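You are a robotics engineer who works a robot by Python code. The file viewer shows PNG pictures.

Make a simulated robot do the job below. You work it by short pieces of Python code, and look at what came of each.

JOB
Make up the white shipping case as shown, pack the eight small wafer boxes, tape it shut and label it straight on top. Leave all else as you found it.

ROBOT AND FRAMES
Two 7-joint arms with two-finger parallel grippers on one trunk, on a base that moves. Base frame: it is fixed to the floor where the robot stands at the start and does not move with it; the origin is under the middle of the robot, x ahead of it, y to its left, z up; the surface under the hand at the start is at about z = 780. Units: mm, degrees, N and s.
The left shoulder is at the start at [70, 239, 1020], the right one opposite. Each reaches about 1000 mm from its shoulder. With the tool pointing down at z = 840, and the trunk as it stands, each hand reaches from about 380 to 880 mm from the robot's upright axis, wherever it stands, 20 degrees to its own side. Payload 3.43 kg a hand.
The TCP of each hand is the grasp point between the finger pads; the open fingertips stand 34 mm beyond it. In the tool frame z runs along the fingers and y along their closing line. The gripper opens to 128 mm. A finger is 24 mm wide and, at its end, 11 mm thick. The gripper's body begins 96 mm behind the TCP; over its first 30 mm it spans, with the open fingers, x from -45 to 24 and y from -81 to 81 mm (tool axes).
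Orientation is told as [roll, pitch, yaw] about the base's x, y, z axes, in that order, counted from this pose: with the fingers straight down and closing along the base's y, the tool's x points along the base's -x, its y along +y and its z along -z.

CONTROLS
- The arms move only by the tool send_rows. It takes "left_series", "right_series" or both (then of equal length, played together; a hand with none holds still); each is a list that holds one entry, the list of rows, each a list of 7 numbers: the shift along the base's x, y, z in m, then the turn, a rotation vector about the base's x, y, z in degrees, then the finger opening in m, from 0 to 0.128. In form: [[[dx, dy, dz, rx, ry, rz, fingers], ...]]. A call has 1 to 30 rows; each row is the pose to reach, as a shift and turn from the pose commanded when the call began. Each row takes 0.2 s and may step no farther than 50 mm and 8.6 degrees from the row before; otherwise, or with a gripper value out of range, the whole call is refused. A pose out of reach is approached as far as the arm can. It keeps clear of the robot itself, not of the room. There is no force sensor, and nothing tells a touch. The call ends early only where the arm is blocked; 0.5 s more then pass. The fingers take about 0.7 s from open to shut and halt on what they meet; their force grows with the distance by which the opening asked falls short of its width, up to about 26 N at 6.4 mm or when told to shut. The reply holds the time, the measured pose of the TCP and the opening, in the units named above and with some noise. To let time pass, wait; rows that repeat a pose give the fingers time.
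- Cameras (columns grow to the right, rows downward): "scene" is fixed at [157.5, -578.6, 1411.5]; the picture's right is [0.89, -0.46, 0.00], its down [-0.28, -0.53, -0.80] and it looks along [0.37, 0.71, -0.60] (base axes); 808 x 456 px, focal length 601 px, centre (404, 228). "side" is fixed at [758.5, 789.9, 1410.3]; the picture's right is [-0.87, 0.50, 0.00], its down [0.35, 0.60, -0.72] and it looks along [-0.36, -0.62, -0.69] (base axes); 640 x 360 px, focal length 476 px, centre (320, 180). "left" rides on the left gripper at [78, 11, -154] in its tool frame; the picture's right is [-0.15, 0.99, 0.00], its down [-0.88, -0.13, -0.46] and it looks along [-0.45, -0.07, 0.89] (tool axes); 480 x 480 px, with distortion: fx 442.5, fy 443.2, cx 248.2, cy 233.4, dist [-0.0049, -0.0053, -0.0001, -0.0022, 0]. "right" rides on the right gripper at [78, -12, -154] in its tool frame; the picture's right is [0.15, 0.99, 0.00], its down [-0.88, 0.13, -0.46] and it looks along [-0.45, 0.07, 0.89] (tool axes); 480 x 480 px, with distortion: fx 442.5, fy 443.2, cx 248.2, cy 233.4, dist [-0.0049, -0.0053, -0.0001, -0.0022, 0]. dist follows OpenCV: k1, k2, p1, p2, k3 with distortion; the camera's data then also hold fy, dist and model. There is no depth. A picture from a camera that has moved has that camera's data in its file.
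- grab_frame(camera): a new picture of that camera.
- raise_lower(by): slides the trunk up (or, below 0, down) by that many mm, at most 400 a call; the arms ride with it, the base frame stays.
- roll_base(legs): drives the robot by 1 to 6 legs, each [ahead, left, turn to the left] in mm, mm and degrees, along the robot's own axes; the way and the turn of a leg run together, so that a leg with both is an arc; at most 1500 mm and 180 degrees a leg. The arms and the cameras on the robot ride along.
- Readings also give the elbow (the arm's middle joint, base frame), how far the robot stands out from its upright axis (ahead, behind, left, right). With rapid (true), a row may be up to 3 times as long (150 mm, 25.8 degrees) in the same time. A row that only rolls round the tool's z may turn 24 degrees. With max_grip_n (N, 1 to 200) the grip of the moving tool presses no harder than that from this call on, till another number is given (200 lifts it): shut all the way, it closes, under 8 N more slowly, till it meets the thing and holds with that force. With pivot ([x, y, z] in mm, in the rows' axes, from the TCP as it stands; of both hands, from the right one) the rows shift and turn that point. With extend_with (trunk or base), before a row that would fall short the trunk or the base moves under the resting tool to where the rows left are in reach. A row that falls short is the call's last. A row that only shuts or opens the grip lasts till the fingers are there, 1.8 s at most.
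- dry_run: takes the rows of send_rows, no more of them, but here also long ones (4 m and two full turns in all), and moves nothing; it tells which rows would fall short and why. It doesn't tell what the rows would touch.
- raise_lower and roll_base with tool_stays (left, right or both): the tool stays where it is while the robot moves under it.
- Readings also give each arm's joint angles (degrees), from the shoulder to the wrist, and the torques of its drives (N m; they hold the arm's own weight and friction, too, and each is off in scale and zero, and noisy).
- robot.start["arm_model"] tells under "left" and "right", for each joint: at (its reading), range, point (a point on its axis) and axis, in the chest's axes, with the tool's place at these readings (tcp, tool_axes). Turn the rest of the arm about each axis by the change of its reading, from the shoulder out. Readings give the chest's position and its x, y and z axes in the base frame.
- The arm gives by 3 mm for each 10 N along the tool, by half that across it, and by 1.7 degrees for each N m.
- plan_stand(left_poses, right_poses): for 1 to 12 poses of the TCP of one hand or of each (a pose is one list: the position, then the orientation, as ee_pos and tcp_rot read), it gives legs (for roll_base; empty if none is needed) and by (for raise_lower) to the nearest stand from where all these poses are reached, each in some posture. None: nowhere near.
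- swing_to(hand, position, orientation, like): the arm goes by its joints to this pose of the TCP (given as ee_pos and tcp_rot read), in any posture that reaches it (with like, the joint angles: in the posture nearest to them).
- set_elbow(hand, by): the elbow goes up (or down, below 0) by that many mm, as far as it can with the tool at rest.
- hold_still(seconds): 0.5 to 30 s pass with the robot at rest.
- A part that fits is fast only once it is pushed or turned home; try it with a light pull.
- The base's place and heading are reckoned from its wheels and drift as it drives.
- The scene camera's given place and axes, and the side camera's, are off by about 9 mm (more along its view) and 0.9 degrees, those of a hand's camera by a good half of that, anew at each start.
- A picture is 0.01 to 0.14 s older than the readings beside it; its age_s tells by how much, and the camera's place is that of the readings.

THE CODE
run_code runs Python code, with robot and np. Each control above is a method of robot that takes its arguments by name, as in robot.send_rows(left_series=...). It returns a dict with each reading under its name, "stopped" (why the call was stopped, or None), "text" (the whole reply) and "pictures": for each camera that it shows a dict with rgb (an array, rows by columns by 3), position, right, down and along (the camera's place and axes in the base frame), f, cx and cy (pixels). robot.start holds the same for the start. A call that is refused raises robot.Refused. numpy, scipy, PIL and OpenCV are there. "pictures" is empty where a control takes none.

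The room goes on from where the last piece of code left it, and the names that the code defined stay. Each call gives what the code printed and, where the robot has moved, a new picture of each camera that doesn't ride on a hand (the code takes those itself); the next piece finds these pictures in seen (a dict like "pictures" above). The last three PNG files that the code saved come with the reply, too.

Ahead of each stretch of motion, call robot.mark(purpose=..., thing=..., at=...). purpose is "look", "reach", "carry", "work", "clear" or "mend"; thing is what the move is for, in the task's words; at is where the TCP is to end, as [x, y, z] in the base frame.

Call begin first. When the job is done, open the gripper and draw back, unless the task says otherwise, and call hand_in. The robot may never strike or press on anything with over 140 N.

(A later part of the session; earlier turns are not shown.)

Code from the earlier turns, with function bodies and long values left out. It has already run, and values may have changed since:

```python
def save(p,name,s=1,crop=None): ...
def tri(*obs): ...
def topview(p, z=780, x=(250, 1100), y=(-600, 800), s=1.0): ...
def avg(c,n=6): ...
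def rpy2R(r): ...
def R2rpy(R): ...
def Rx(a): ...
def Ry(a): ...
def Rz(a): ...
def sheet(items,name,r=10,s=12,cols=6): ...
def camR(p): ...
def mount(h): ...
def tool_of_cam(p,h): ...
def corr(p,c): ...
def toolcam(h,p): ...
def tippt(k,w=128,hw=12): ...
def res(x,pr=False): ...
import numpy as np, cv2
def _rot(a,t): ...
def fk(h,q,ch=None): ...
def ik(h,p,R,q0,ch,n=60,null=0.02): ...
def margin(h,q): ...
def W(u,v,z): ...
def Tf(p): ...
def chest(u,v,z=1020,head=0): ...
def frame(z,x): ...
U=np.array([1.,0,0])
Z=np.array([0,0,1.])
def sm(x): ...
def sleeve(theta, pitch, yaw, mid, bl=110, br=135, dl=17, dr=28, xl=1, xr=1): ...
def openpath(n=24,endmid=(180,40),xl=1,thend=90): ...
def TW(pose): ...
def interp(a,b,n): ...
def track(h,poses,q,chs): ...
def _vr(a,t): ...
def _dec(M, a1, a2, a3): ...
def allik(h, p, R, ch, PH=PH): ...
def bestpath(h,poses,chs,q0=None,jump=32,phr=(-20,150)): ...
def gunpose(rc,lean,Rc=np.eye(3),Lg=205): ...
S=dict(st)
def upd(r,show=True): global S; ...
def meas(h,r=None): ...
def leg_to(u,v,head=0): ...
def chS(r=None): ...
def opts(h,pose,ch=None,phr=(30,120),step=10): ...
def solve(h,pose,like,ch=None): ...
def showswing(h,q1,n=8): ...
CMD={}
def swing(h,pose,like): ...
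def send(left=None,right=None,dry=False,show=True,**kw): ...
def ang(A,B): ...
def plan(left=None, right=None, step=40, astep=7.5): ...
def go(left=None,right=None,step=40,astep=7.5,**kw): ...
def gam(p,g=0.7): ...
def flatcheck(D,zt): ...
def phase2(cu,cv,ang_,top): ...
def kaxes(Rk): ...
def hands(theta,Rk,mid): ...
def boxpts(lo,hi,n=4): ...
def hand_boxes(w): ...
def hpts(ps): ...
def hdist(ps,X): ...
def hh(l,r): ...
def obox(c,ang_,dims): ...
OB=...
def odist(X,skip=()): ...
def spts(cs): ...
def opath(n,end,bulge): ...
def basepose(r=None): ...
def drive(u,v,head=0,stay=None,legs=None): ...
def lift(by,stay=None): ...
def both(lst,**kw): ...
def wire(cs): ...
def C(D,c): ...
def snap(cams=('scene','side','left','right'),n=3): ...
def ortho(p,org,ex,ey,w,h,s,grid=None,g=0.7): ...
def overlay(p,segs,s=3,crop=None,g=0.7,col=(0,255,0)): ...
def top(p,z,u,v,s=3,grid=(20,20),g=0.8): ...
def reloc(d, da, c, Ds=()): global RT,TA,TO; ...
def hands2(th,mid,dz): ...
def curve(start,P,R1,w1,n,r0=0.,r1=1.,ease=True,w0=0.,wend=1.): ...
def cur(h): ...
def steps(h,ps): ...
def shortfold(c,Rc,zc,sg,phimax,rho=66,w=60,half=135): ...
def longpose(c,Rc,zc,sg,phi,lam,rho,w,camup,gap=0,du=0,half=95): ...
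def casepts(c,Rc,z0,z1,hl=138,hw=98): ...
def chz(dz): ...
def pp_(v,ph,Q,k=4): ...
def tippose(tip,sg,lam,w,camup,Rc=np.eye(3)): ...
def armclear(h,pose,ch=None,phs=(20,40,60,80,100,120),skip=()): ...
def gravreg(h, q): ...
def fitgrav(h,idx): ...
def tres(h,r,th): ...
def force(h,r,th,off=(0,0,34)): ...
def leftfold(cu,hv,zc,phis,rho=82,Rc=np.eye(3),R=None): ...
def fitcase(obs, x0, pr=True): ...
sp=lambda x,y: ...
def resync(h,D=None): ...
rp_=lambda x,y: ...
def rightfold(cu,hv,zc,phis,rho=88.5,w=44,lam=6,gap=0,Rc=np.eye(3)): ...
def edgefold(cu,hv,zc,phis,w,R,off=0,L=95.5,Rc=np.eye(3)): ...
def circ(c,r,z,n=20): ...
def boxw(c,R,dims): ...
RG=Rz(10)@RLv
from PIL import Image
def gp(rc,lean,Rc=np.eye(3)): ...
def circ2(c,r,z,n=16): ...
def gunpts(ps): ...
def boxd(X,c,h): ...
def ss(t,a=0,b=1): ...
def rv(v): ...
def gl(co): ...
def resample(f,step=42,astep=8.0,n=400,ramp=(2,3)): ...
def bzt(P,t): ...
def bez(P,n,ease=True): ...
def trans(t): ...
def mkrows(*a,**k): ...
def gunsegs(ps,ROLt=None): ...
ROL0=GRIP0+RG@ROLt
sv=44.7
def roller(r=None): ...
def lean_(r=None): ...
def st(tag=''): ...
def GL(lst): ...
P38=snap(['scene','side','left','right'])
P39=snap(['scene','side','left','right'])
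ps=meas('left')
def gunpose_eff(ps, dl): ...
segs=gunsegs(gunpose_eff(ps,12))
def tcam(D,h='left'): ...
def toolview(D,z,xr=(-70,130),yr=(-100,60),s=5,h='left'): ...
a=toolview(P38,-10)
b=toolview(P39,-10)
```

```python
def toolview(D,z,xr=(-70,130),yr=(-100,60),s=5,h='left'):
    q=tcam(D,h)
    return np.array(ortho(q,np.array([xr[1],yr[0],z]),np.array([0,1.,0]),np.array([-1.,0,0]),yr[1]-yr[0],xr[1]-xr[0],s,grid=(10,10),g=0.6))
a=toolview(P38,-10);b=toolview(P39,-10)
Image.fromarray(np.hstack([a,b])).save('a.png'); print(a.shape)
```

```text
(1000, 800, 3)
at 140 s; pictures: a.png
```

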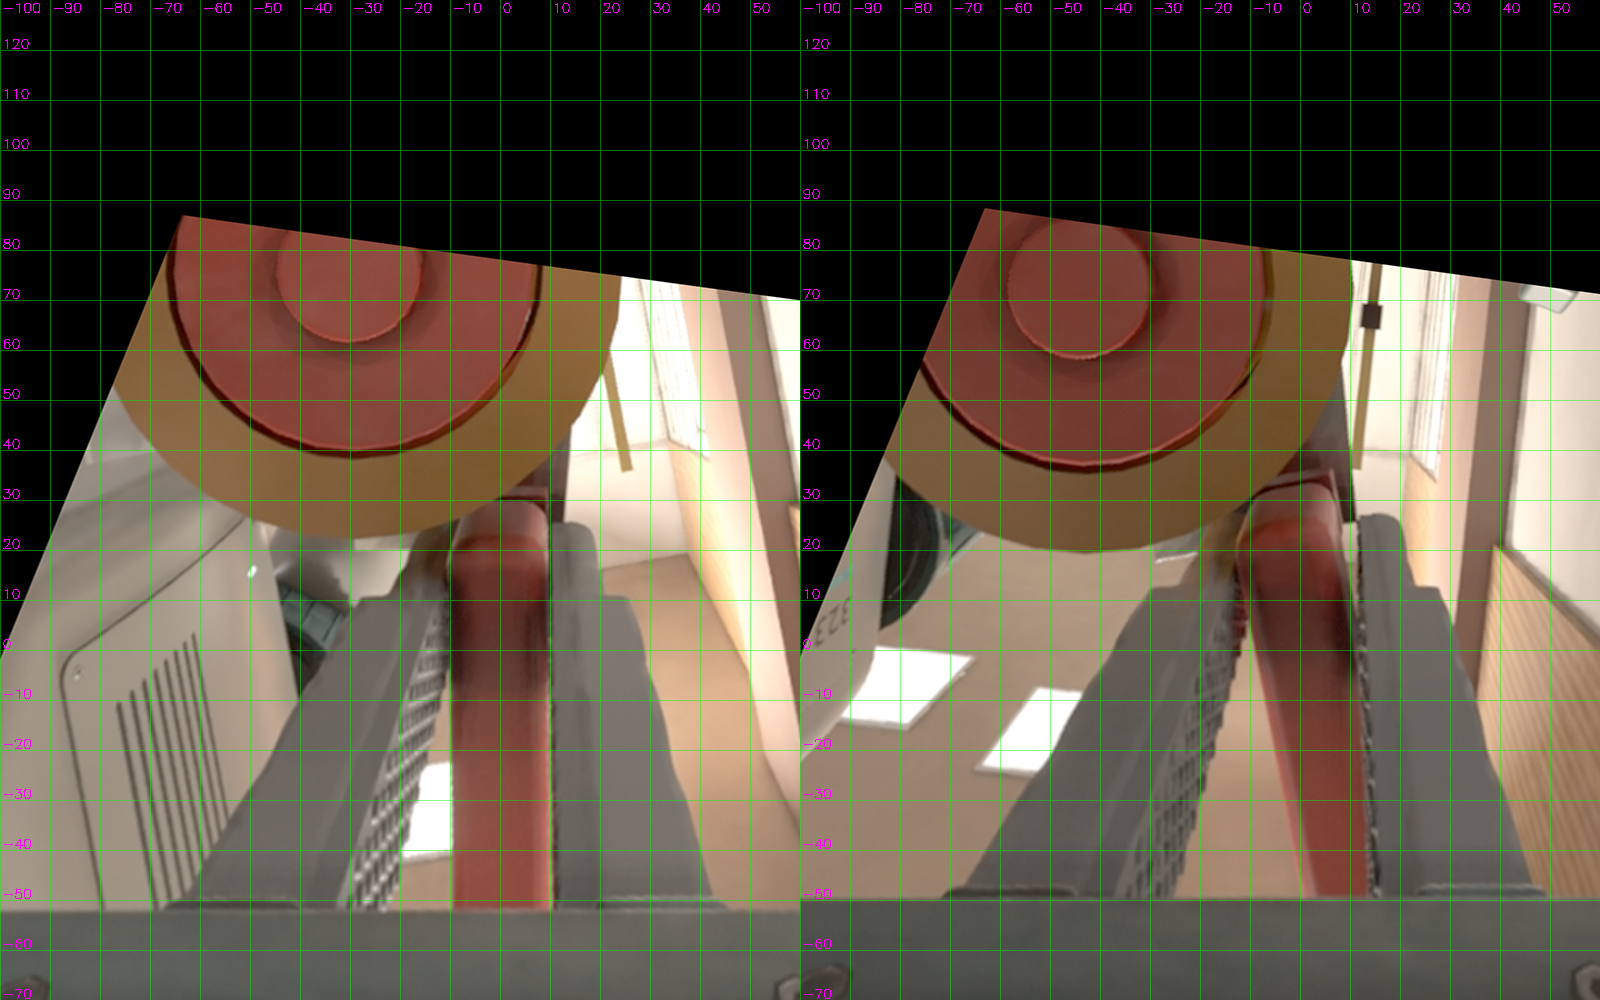

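```python
robot.mark(purpose='mend',thing='tape gun seated in the grip again',at=W(*gp((67,sv,1012),6.5)[0]).tolist())
send(left=GL([(88,1010.7,-0.5),(73,1011.5,4.5),(67,1012.5,6.5)]),show=False); st()
robot.mark(purpose='work',thing='tape along the bottom seam',at=W(*gp((108,sv,1011.5),9)[0]).tolist())
send(left=GL([(71,1013.5,7),(77,1013.5,7),(85,1012.7,8)]),show=False); st()
P40=snap(['side','left'])
a=np.array(Image.fromarray(P40['side']['rgb'][0:160,300:460]).resize((1000,1000),Image.LANCZOS))
Image.fromarray(np.hstack([a,toolview(P40,-10)])).save('a.png')
```

```text
!! off left [ 4.2 -0.8  0. ] 0.6
 roller [  69.2   43.6 1012.8] cmd [  67.    44.7 1012.5] lean 7.1 tq [10.25, 14.48, 6.07, 3.72, 0.88, 1.6, -0.4] F [2.2 1.8 1.1] FR [-0.8 -4.9 -9.4] w 22.1
 roller [  85.5   42.8 1014.9] cmd [  85.    44.7 1012.7] lean 8.6 tq [9.66, 14.47, 4.04, 3.02, -0.08, 0.62, -0.27] F [ 1.7  0.1 -4.3] FR [-0.8 -3.1 -9.9] w 22.1
at 142 s; pictures: scene, side, a.png
```

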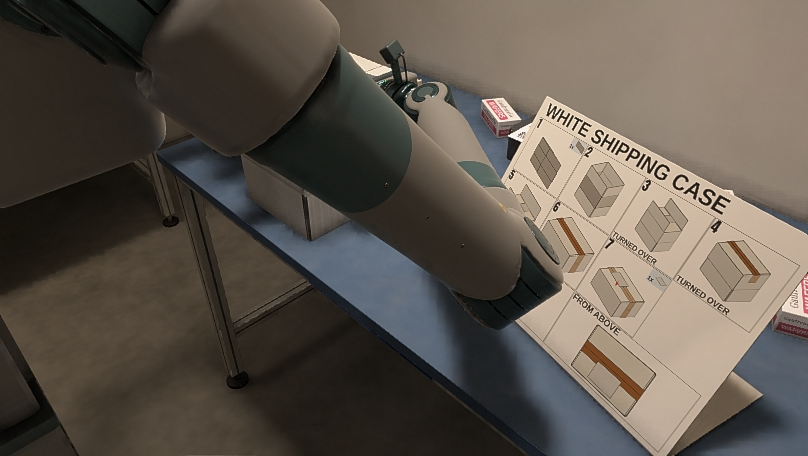

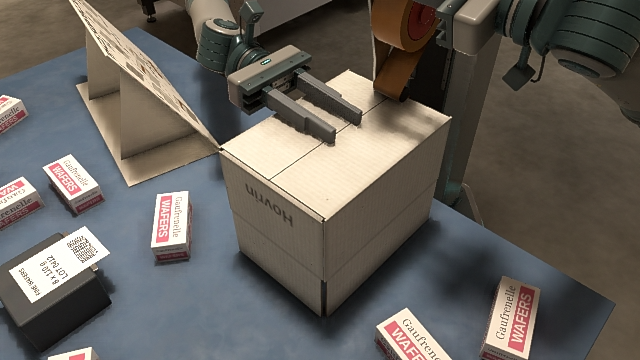

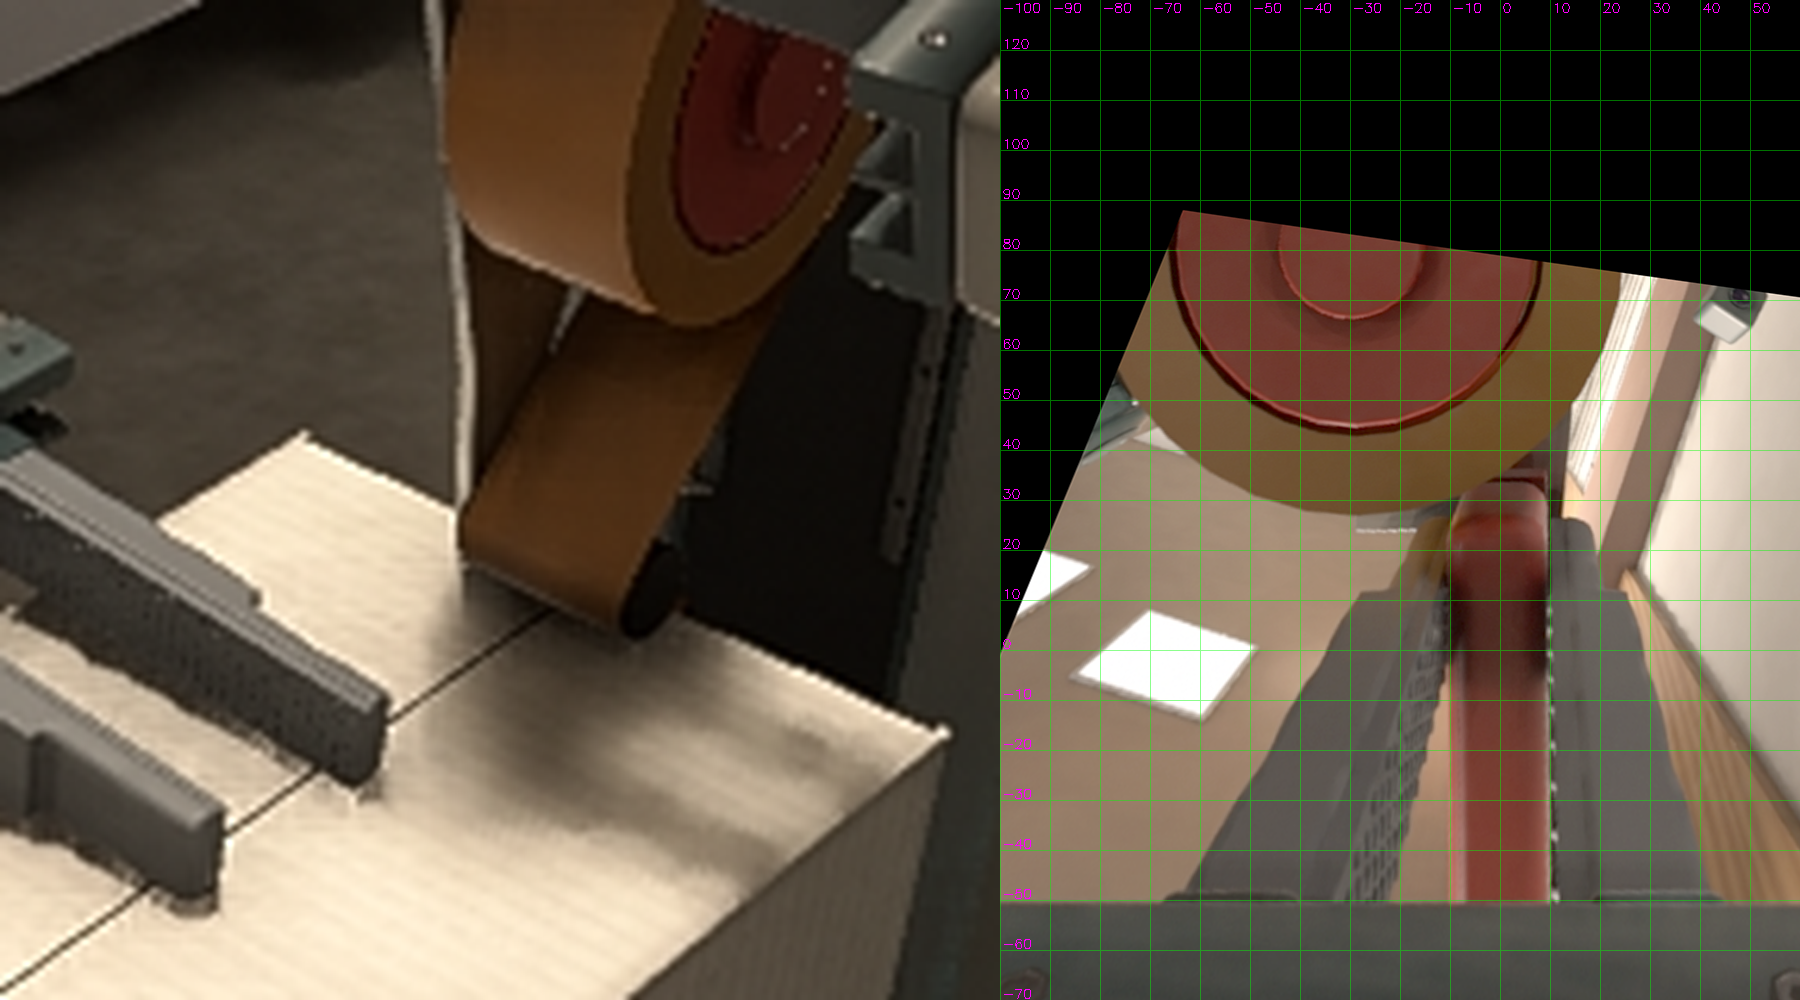

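```python
ROLt=np.array([184.7,32.0,11.0]); GRIP0=ROL0-RG@ROLt
print(GRIP0, CMD['left'][0]+CMD['left'][1]@ROLt)
sv=45.5
pr,Rr_=CMD['right']; pr=pr.copy()
Lr=GL([(93,1009.7,9),(103,1009.7,10),(112,1009.7,10.5),(119,1009.7,11),(125,1009.7,11.5),(131,1009.7,12),(138,1009.7,12.5),(147,1009.7,13),(158,1009.7,13.5),(170,1009.7,14)])
Rr=[(pr+np.array(d),Rr_,44) for d in [(0,0,0),(0,0,6),(0,-2,13),(0,-28,15),(0,-55,14),(0,-60,9),(0,-60,4),(0,-60,1),(0,-60,0),(0,-60,0)]]
robot.mark(purpose='work',thing='tape along the bottom seam',at=W(*Lr[-1][0]).tolist())
send(left=Lr,right=Rr,show=False); st()
P41=snap(['side','left','right'])
a=np.array(Image.fromarray(P41['side']['rgb'][0:240,220:460]).resize((900,900),Image.LANCZOS)); b=np.array(Image.fromarray(P41['right']['rgb']).resize((900,900)))
Image.fromarray(np.hstack([a,b])).save('a.png')
```

```text
[441.2 175.5 821.2] [  82.8   44.7 1010.1]
!! off left [ 2.8 -0.4  3. ] 0.9
 roller [ 170.3   44.1 1013.4] cmd [ 170.    45.5 1009.7] lean 14.8 tq [15.94, 13.11, 4.34, 3.9, 0.03, 0.66, -0.34] F [ 1.6  0.2 -3.8] FR [ -0.2  -2.5 -10.1] w 22.1
at 144 s; pictures: scene, side, a.png
```

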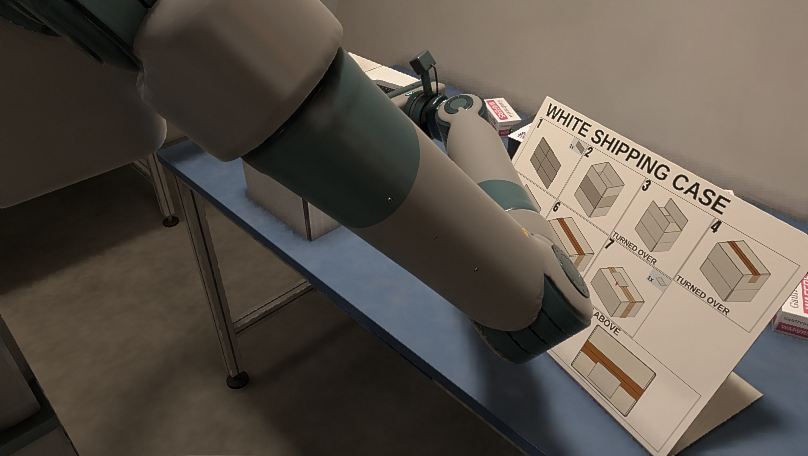

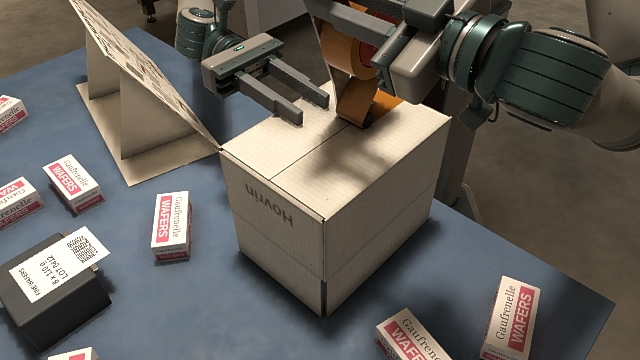

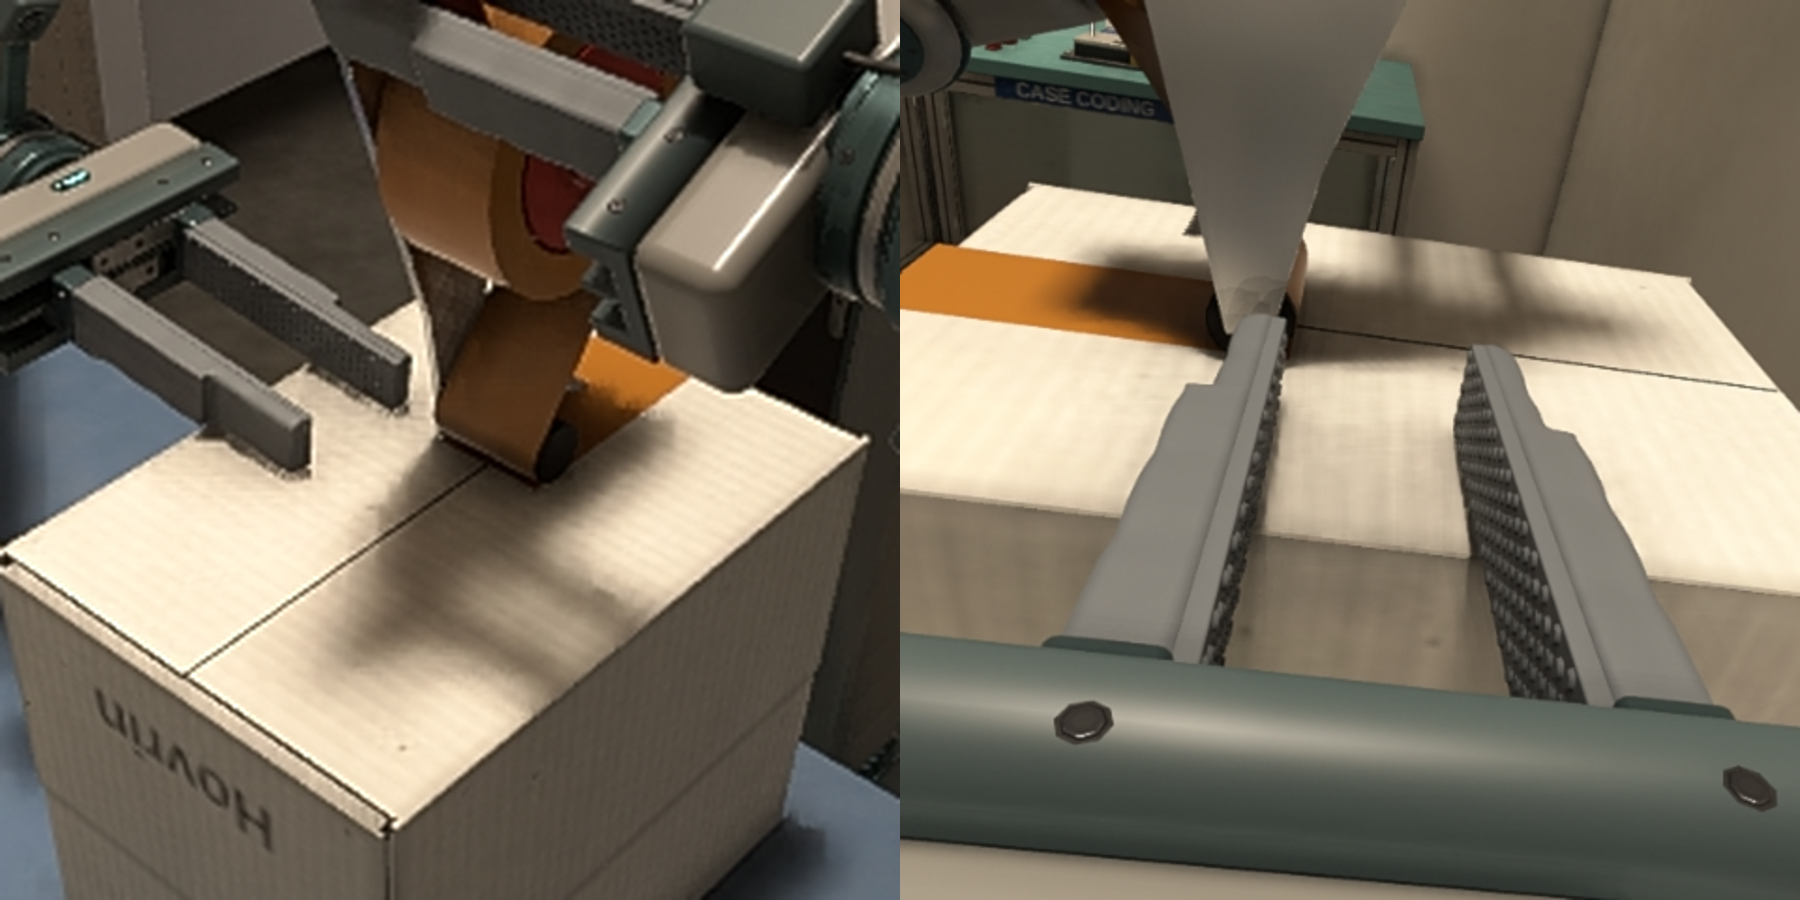

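```python
im=ortho(C(P41,'right'),np.array([110,20,1080.]),U,-Z,120,100,8,grid=(10,10),g=0.7)
Image.fromarray(np.array(im)).save('a.png')
L1=GL([(u_,1009.7,l_) for u_,l_ in zip(np.linspace(170,322,9)[1:],np.linspace(14,29,9)[1:])])
L2=GL([(333,1009.5,30),(341,1007,30),(346,1001,30),(347.5,993,30),(347.5,975,30),(347.5,955,30),(347.5,940,30),(347.5,940,22),(347.5,940,14),(349,940,6)])
d=send(left=L1+L2,dry=True)
r=bestpath('left',[TW(p[:2]) for p in L1+L2],chS(),q0=np.array(S['left_joint angles'])); pp_(*r,k=2); print(S['left_joint angles'])
```

```text
every row is in reach
   margin 15 [40, 40, 40, 40, 40, 40, 40, 40, 40]
     [ 27  38 -10  97 128 -78 -37]
     [ 34  37 -15  87 128 -80 -38]
     [ 42  34 -20  75 129 -83 -39]
     [ 50  31 -25  60 129 -86 -41]
     [ 57  27 -29  45 129 -91 -44]
     [ 60  25 -31  37 129 -93 -48]
     [ 61  24 -31  31 128 -95 -53]
     [ 63  21 -32  20 127 -99 -60]
     [ 49  29 -26  53 128 -89 -61]
     [ 44  31 -23  62 128 -87 -66]
[23.0, 35.6, -3.3, 103.3, 124.3, -79.2, -33.1]
at 144 s; pictures: scene, side, a.png
```

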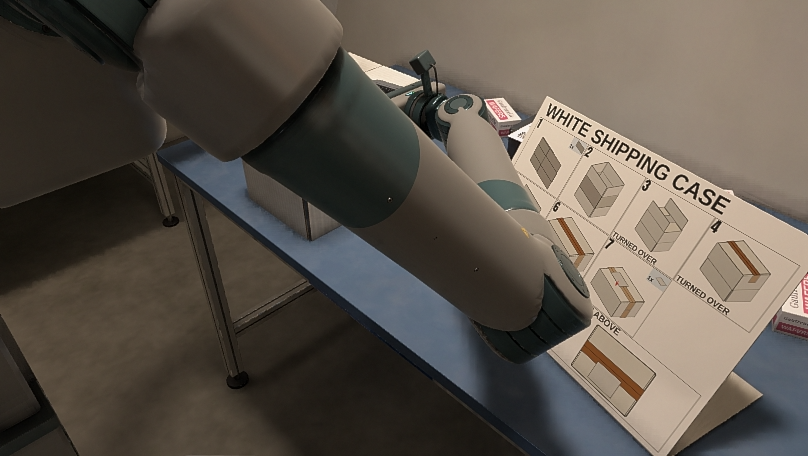

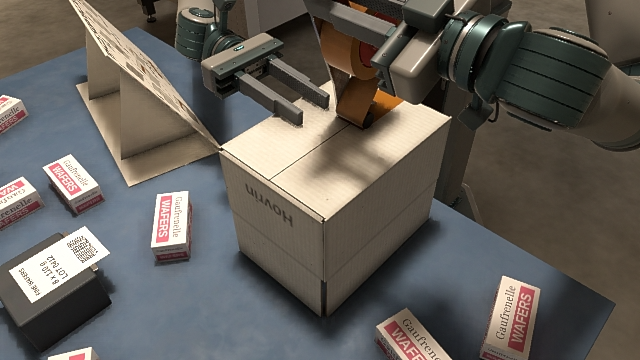

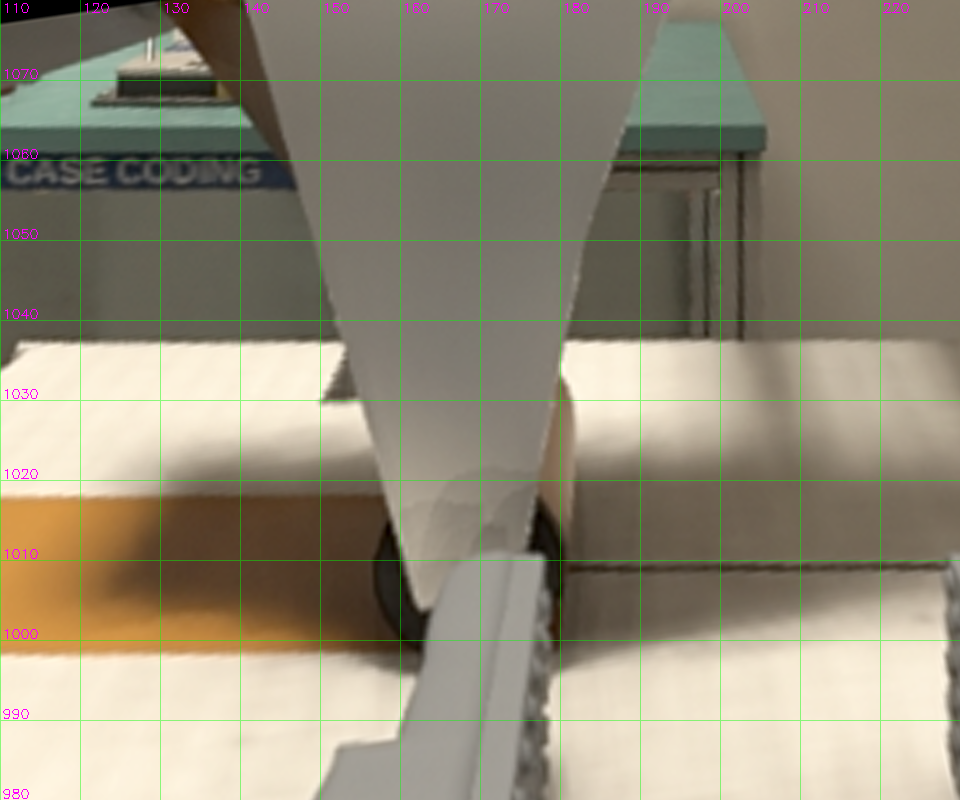

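```python
L1=GL([(u_,1009.7,l_) for u_,l_ in zip(np.linspace(170,290,7)[1:],np.linspace(14,26,7)[1:])])
L2=GL([(305,1009.5,29),(320,1009.5,32),(333,1009,35),(341,1007,37),(346,1001,39),(347.5,993,40),(347.5,975,40),(347.5,955,40),(347.5,940,40),(347.5,940,32),(347.5,940,24),(349,940,16)])
for zc in (1290,1250,1200,1150,1100):
    print('chest',zc)
    r=bestpath('left',[TW(p[:2]) for p in L1[-1:]+L2],chest(-321,-154,zc))
    if r[0]>-90: pp_(*r,k=3)
    Q,M,E=allik('right',*TW(CMD['right']),chest(-321,-154,zc)); print(' right',M.max())
```

```text
chest 1290
 right 41.97833500788431
chest 1250
 right 38.24273070673627
chest 1200
   margin 15 [30, 30, 30, 30, 30]
     [ 56  31 -16  71 124 -86 -22]
     [ 66  26 -22  47 123 -93 -25]
     [ 72  22 -25  30 122 -97 -30]
     [ 70  21 -24  24 120 -99 -37]
     [ 56  28 -17  61 123 -90 -41]
     [ 56  28 -17  61 123 -90 -41]
 right 34.43732247573544
chest 1150
   margin 15 [25, 25, 25, 25, 25]
     [ 60  29 -13  71 122 -88 -16]
     [ 70  25 -18  48 120 -94 -20]
     [ 75  22 -20  33 118 -98 -25]
     [ 71  21 -20  30 117 -99 -30]
     [ 59  27 -14  63 120 -91 -35]
     [ 59  27 -14  63 120 -91 -35]
 right 31.59972330955219
chest 1100
   margin 15 [20, 20, 20, 20, 20]
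     [ 65  27 -10  70 119 -91 -11]
     [ 74  23 -14  47 117 -96 -16]
     [ 78  21 -16  32 115 -99 -20]
     [ 74  20 -15  33 114 -99 -24]
     [ 63  25 -10  63 117 -93 -30]
     [ 63  25 -10  63 117 -93 -30]
 right 29.750677682850295
at 144 s; pictures: none, as the robot has not moved
```

```python
robot.mark(purpose='work',thing='tape along the bottom seam',at=W(*L1[-1][0]).tolist())
send(left=L1,show=False); st()
cl=(CMD['left'][0].copy(),CMD['left'][1].copy()); cr=(CMD['right'][0].copy(),CMD['right'][1].copy())
lift(-175,stay='both'); st()
print(CMD['left'][0]-cl[0],CMD['right'][0]-cr[0], Tf(np.array(S['right_elbow'])),Tf(np.array(S['left_elbow'])))
P42=snap(['side','left','right'])
a=np.array(Image.fromarray(P42['side']['rgb'][0:300,150:450]).resize((900,900),Image.LANCZOS)); b=np.array(Image.fromarray(P42['right']['rgb']).resize((900,900)))
Image.fromarray(np.hstack([a,b])).save('a.png')
```

```text
roller [ 289.1   42.8 1011.9] cmd [ 290.    45.5 1009.7] lean 26.7 tq [25.04, 8.25, 4.0, 5.21, 0.76, 0.67, -0.44] F [ 0.8  0.1 -1.7] FR [-0.7 -3.7 -9.7] w 22.1
left meas-cmd [ 1.1 -0.9  1.6] 0.6
right meas-cmd [1.1 0.2 4.6] 0.8
t 149.6 stopped: None | base [32.7, 6.1, 17.1] chest z 1176.0
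  left T [ 373.8   55.6 1179.5] z [0.0, -1.0, -0.0] x [-0.6, -0.0, -0.8] w 22.1 q [ 58  30 -14  74 123 -86 -17]
  right T [ 201.8  -38.2 1013.8] z [-0.0, 1.0, -0.09] x [-0.0, 0.09, 1.0] w 43.6 q [ 54  29 -64 112 103 -28 141]
 roller [ 289.4   44.4 1012.1] cmd [ 290.    45.5 1009.7] lean 26.6 tq [25.69, 6.31, 4.29, 4.7, 0.84, 0.85, -0.19] F [ 0.5 -1.1 -1.1] FR [-0.4 -2.5 -9.4] w 22.1
[0. 0. 0.] [0. 0. 0.] [  69.9 -574.9  954.1] [  85.8  294.6 1003.5]
at 150 s; pictures: scene, side, a.png
```

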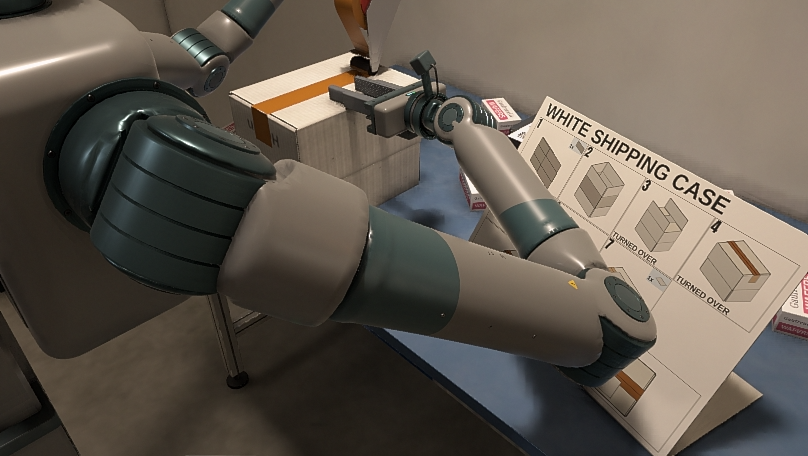

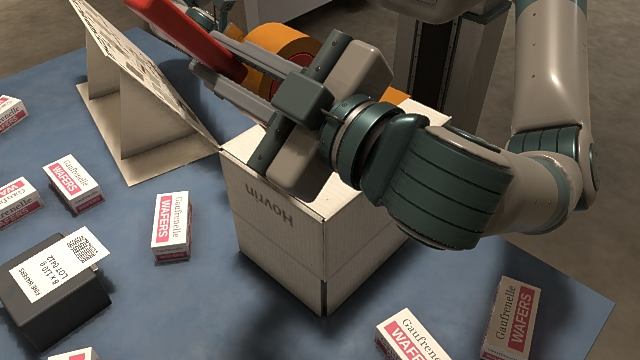

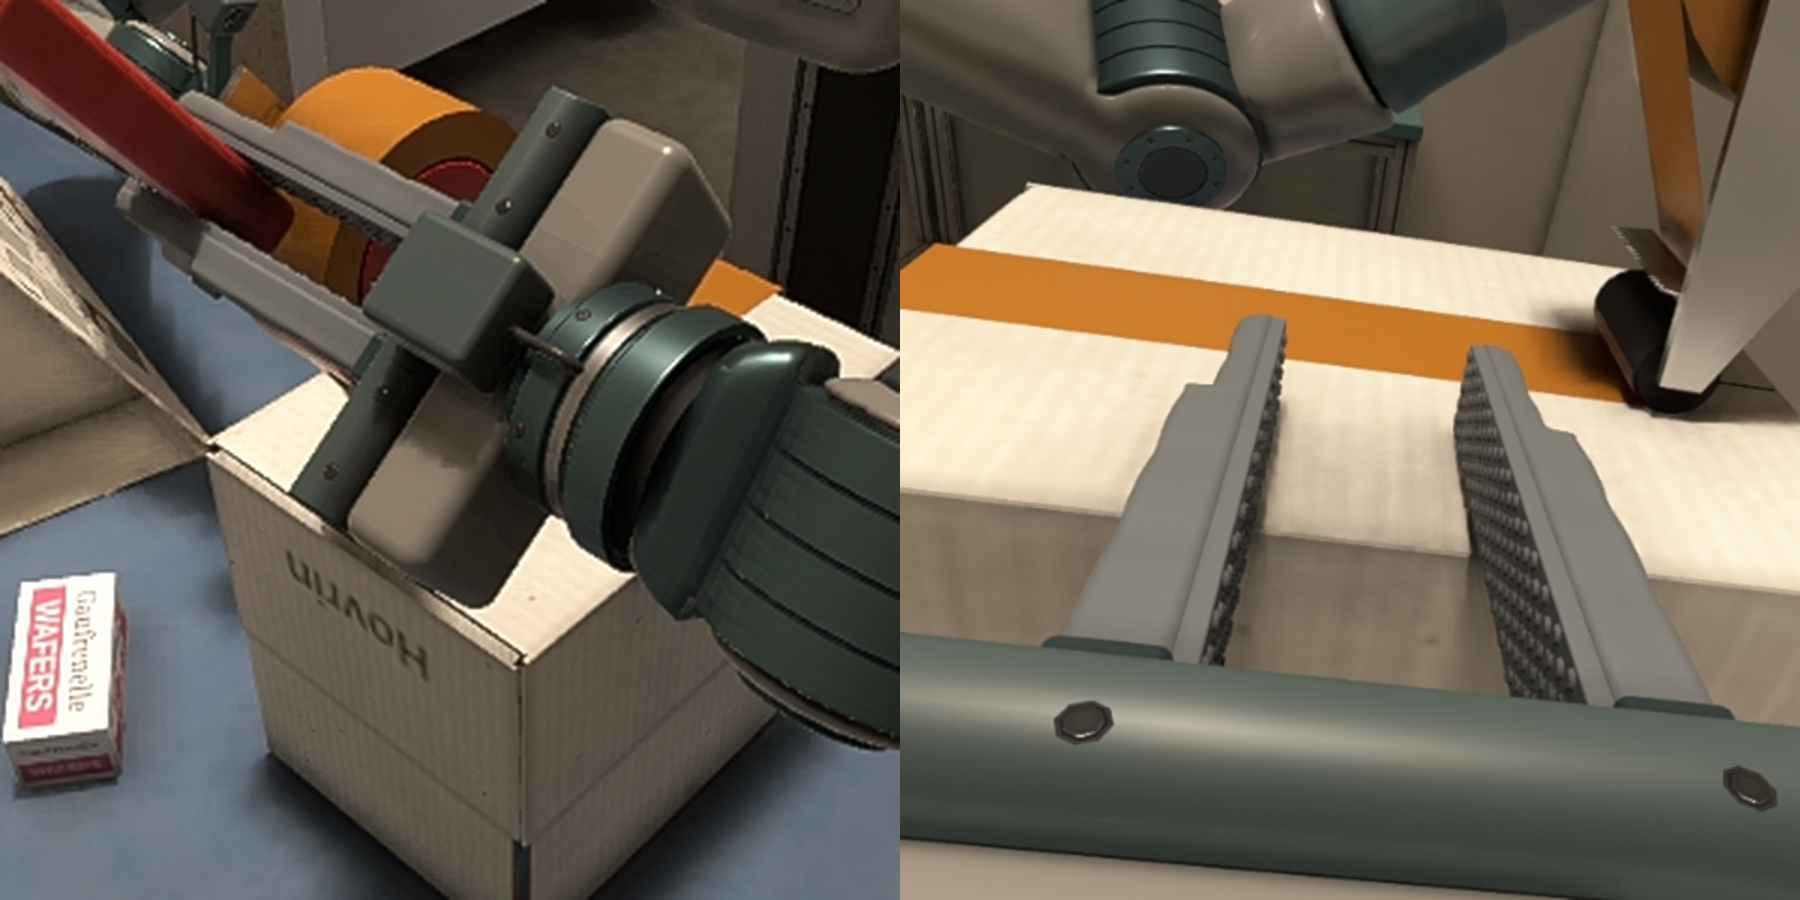

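```python
OB['case']=obox((201.5,45),0,(278,198,220)) if False else OB['case']
print(OB['case'])
L2=GL([(305,1009.5,29),(320,1009.5,32),(333,1009,35),(341,1007,37),(346,1001,39),(347.5,993,40),(347.5,975,40),(347.5,955,40),(347.5,940,40),(347.5,940,32),(347.5,940,24),(349,940,16)])
PHg=np.arange(-180,180,5.)
def elb(h,pose,phs,ch=None):
    Q,M,E=allik(h,*TW(pose[:2]),ch or chS()); return [Tf(E[int((p+180)//5)]) for p in phs]
print(elb('left',CMD['left'],(20,30,40,50)))
for p in L2[2::2]+L2[-1:]:
    wr=p[0]-181*p[1][:,2]; out=[]
    for e in elb('left',p,(20,30,40,50)):
        X=np.array([e+(wr-e)*t for t in np.linspace(0,1,15)]); out.append((np.round(e).tolist(),round(boxd(X,np.array([201.5,45,890]),np.array([139,99,110])).min())))
    print(out)
d=send(left=L2,dry=True)
save(P42['scene'],'a.png',6,(215,40,435,200))
```

```text
(array([200.7,  42.5, 890. ]), array([[1., 0., 0.],
       [0., 1., 0.],
       [0., 0., 1.]]), array([138.,  98., 110.]))
[array([ 90. , 270.1, 993.5]), array([  80.2,  299.4, 1008.2]), array([  71.3,  325.8, 1028. ]), array([  63.7,  348.6, 1052.4])]
[([126.0, 244.0, 1048.0], 111), ([121.0, 264.0, 1058.0], 133), ([116.0, 281.0, 1071.0], 154), ([111.0, 296.0, 1087.0], 173)]
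[([140.0, 231.0, 1075.0], 114), ([136.0, 244.0, 1082.0], 129), ([133.0, 257.0, 1091.0], 145), ([130.0, 268.0, 1102.0], 160)]
[([140.0, 226.0, 1071.0], 108), ([137.0, 238.0, 1076.0], 121), ([135.0, 249.0, 1084.0], 134), ([133.0, 258.0, 1094.0], 148)]
[([138.0, 222.0, 1059.0], 98), ([136.0, 233.0, 1065.0], 110), ([134.0, 243.0, 1072.0], 122), ([133.0, 251.0, 1080.0], 128)]
[([107.0, 247.0, 1004.0], 103), ([101.0, 269.0, 1015.0], 124), ([96.0, 290.0, 1029.0], 138), ([92.0, 307.0, 1047.0], 146)]
[([93.0, 256.0, 986.0], 109), ([86.0, 282.0, 998.0], 129), ([80.0, 305.0, 1015.0], 144), ([75.0, 326.0, 1036.0], 152)]
every row is in reach
Traceback (most recent call last):
  File "code97", line 15, in <module>
    save(P42['scene'],'a.png',6,(215,40,435,200))
         ~~~^^^^^^^^^
KeyError: 'scene'
at 150 s; pictures: scene, side
```

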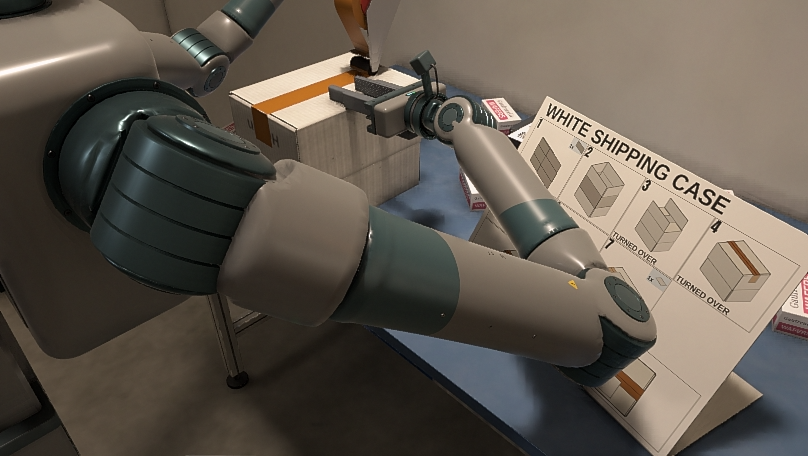

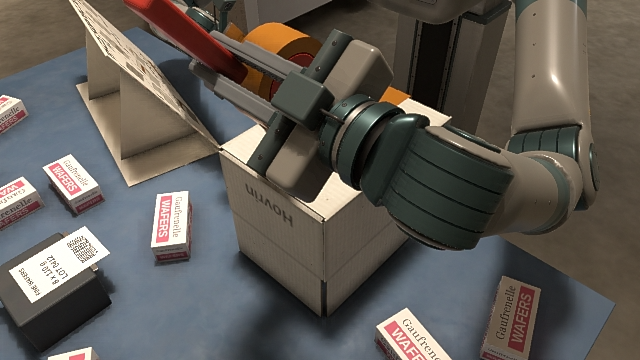

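```python
L2=GL([(302,1009.3,29),(316,1009,32),(328,1009,35),(337,1008,37),(343.5,1005,38.5),(347,1000,39.5),(348.3,993,40),(348.3,984,40)])
robot.mark(purpose='work',thing='tape over the far edge',at=W(*L2[-1][0]).tolist())
send(left=L2,show=False); st()
P43=snap(['scene','side','left','right'])
a=np.array(Image.fromarray(P43['side']['rgb'][60:300,130:370]).resize((900,900),Image.LANCZOS)); b=np.array(Image.fromarray(P43['scene']['rgb'][0:230,220:450]).resize((900,900),Image.LANCZOS))
Image.fromarray(np.hstack([a,b])).save('a.png')
```

```text
roller [350.3  43.7 984.7] cmd [348.3  45.5 984. ] lean 39.5 tq [33.13, 4.06, 4.05, 6.89, 2.43, 0.13, 0.73] F [-2.8  0.5  3.3] FR [ -0.4  -3.1 -10.2] w 22.1
at 153 s; pictures: scene, side, a.png
```

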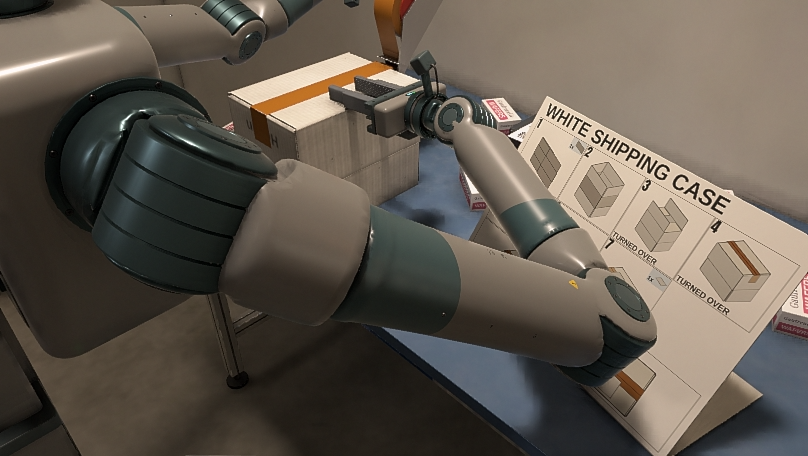

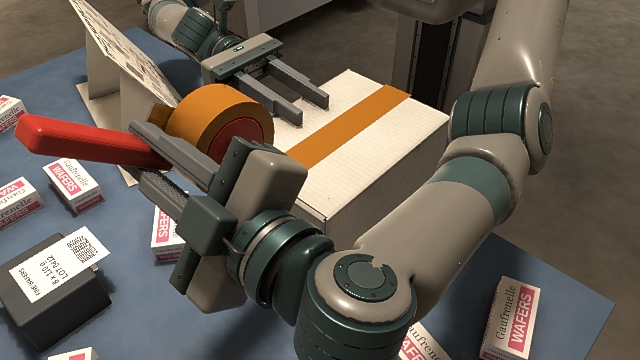

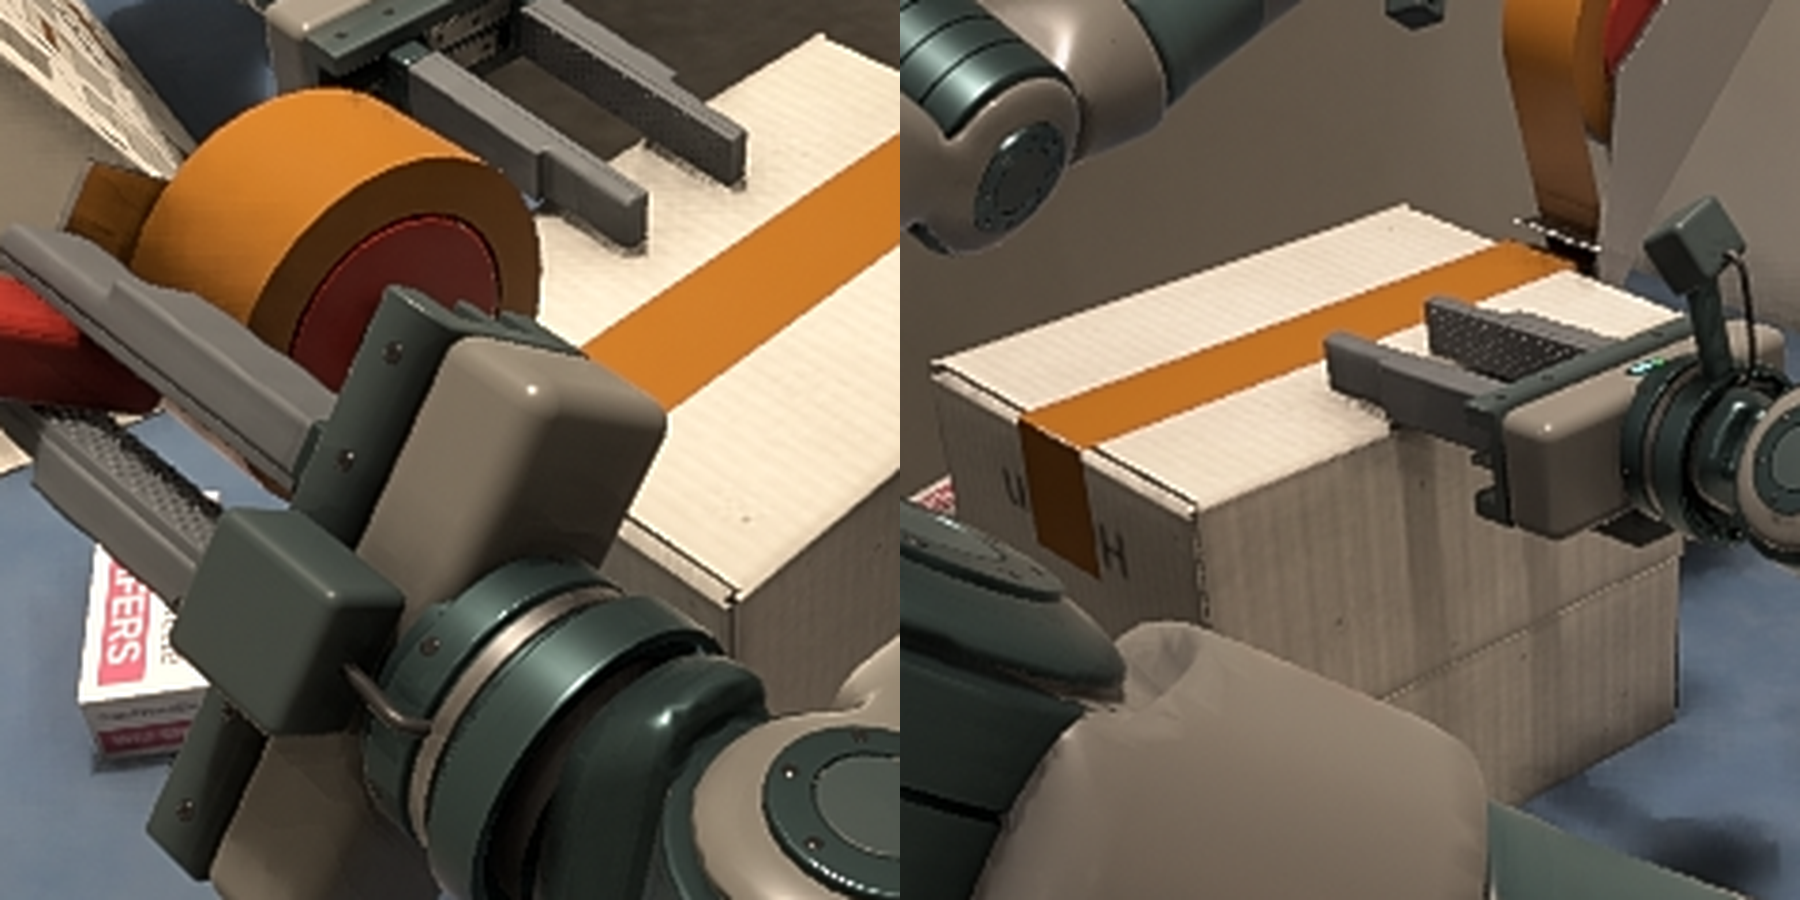

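```python
L3=GL([(347.3,975,40),(347.3,962,40),(347.3,949,40),(347.3,938,40),(347.3,932,39)])
robot.mark(purpose='work',thing='tape down the far end wall',at=W(*L3[-1][0]).tolist())
send(left=L3,show=False); st()
P44=snap(['scene','side'],n=2)
L4=GL([(347.3,932,35),(347.3,932,31),(347.8,932,28),(348.5,932,25)])
robot.mark(purpose='work',thing='cut the tape',at=W(*L4[-1][0]).tolist())
send(left=L4,show=False); st()
P45=snap(['scene','side','left','right'])
def cr_(D,c,box,sz): x0,y0,x1,y1=box; return np.array(Image.fromarray((255*(D[c]['rgb'][y0:y1,x0:x1]/255.)**0.7).astype(np.uint8)).resize(sz,Image.LANCZOS))
Image.fromarray(np.vstack([np.hstack([cr_(D,'side',(150,100,350,300),(700,700)),cr_(D,'scene',(330,0,450,120),(700,700))]) for D in (P44,P45)])).save('a.png')
```

```text
roller [350.4  44.2 931.6] cmd [347.3  45.5 932. ] lean 38.5 tq [33.62, 4.02, 3.53, 6.35, 2.23, 0.13, 0.52] F [-1.9  0.4  2.9] FR [ -0.2  -2.3 -10.4] w 22.1
 roller [351.2  42.5 933. ] cmd [348.5  45.5 932. ] lean 25.0 tq [29.08, 5.46, 3.56, 6.14, 1.78, -0.38, 0.3] F [-4.2 -0.2  0.1] FR [  0.3  -2.5 -11.1] w 22.1
at 156 s; pictures: scene, side, a.png
```

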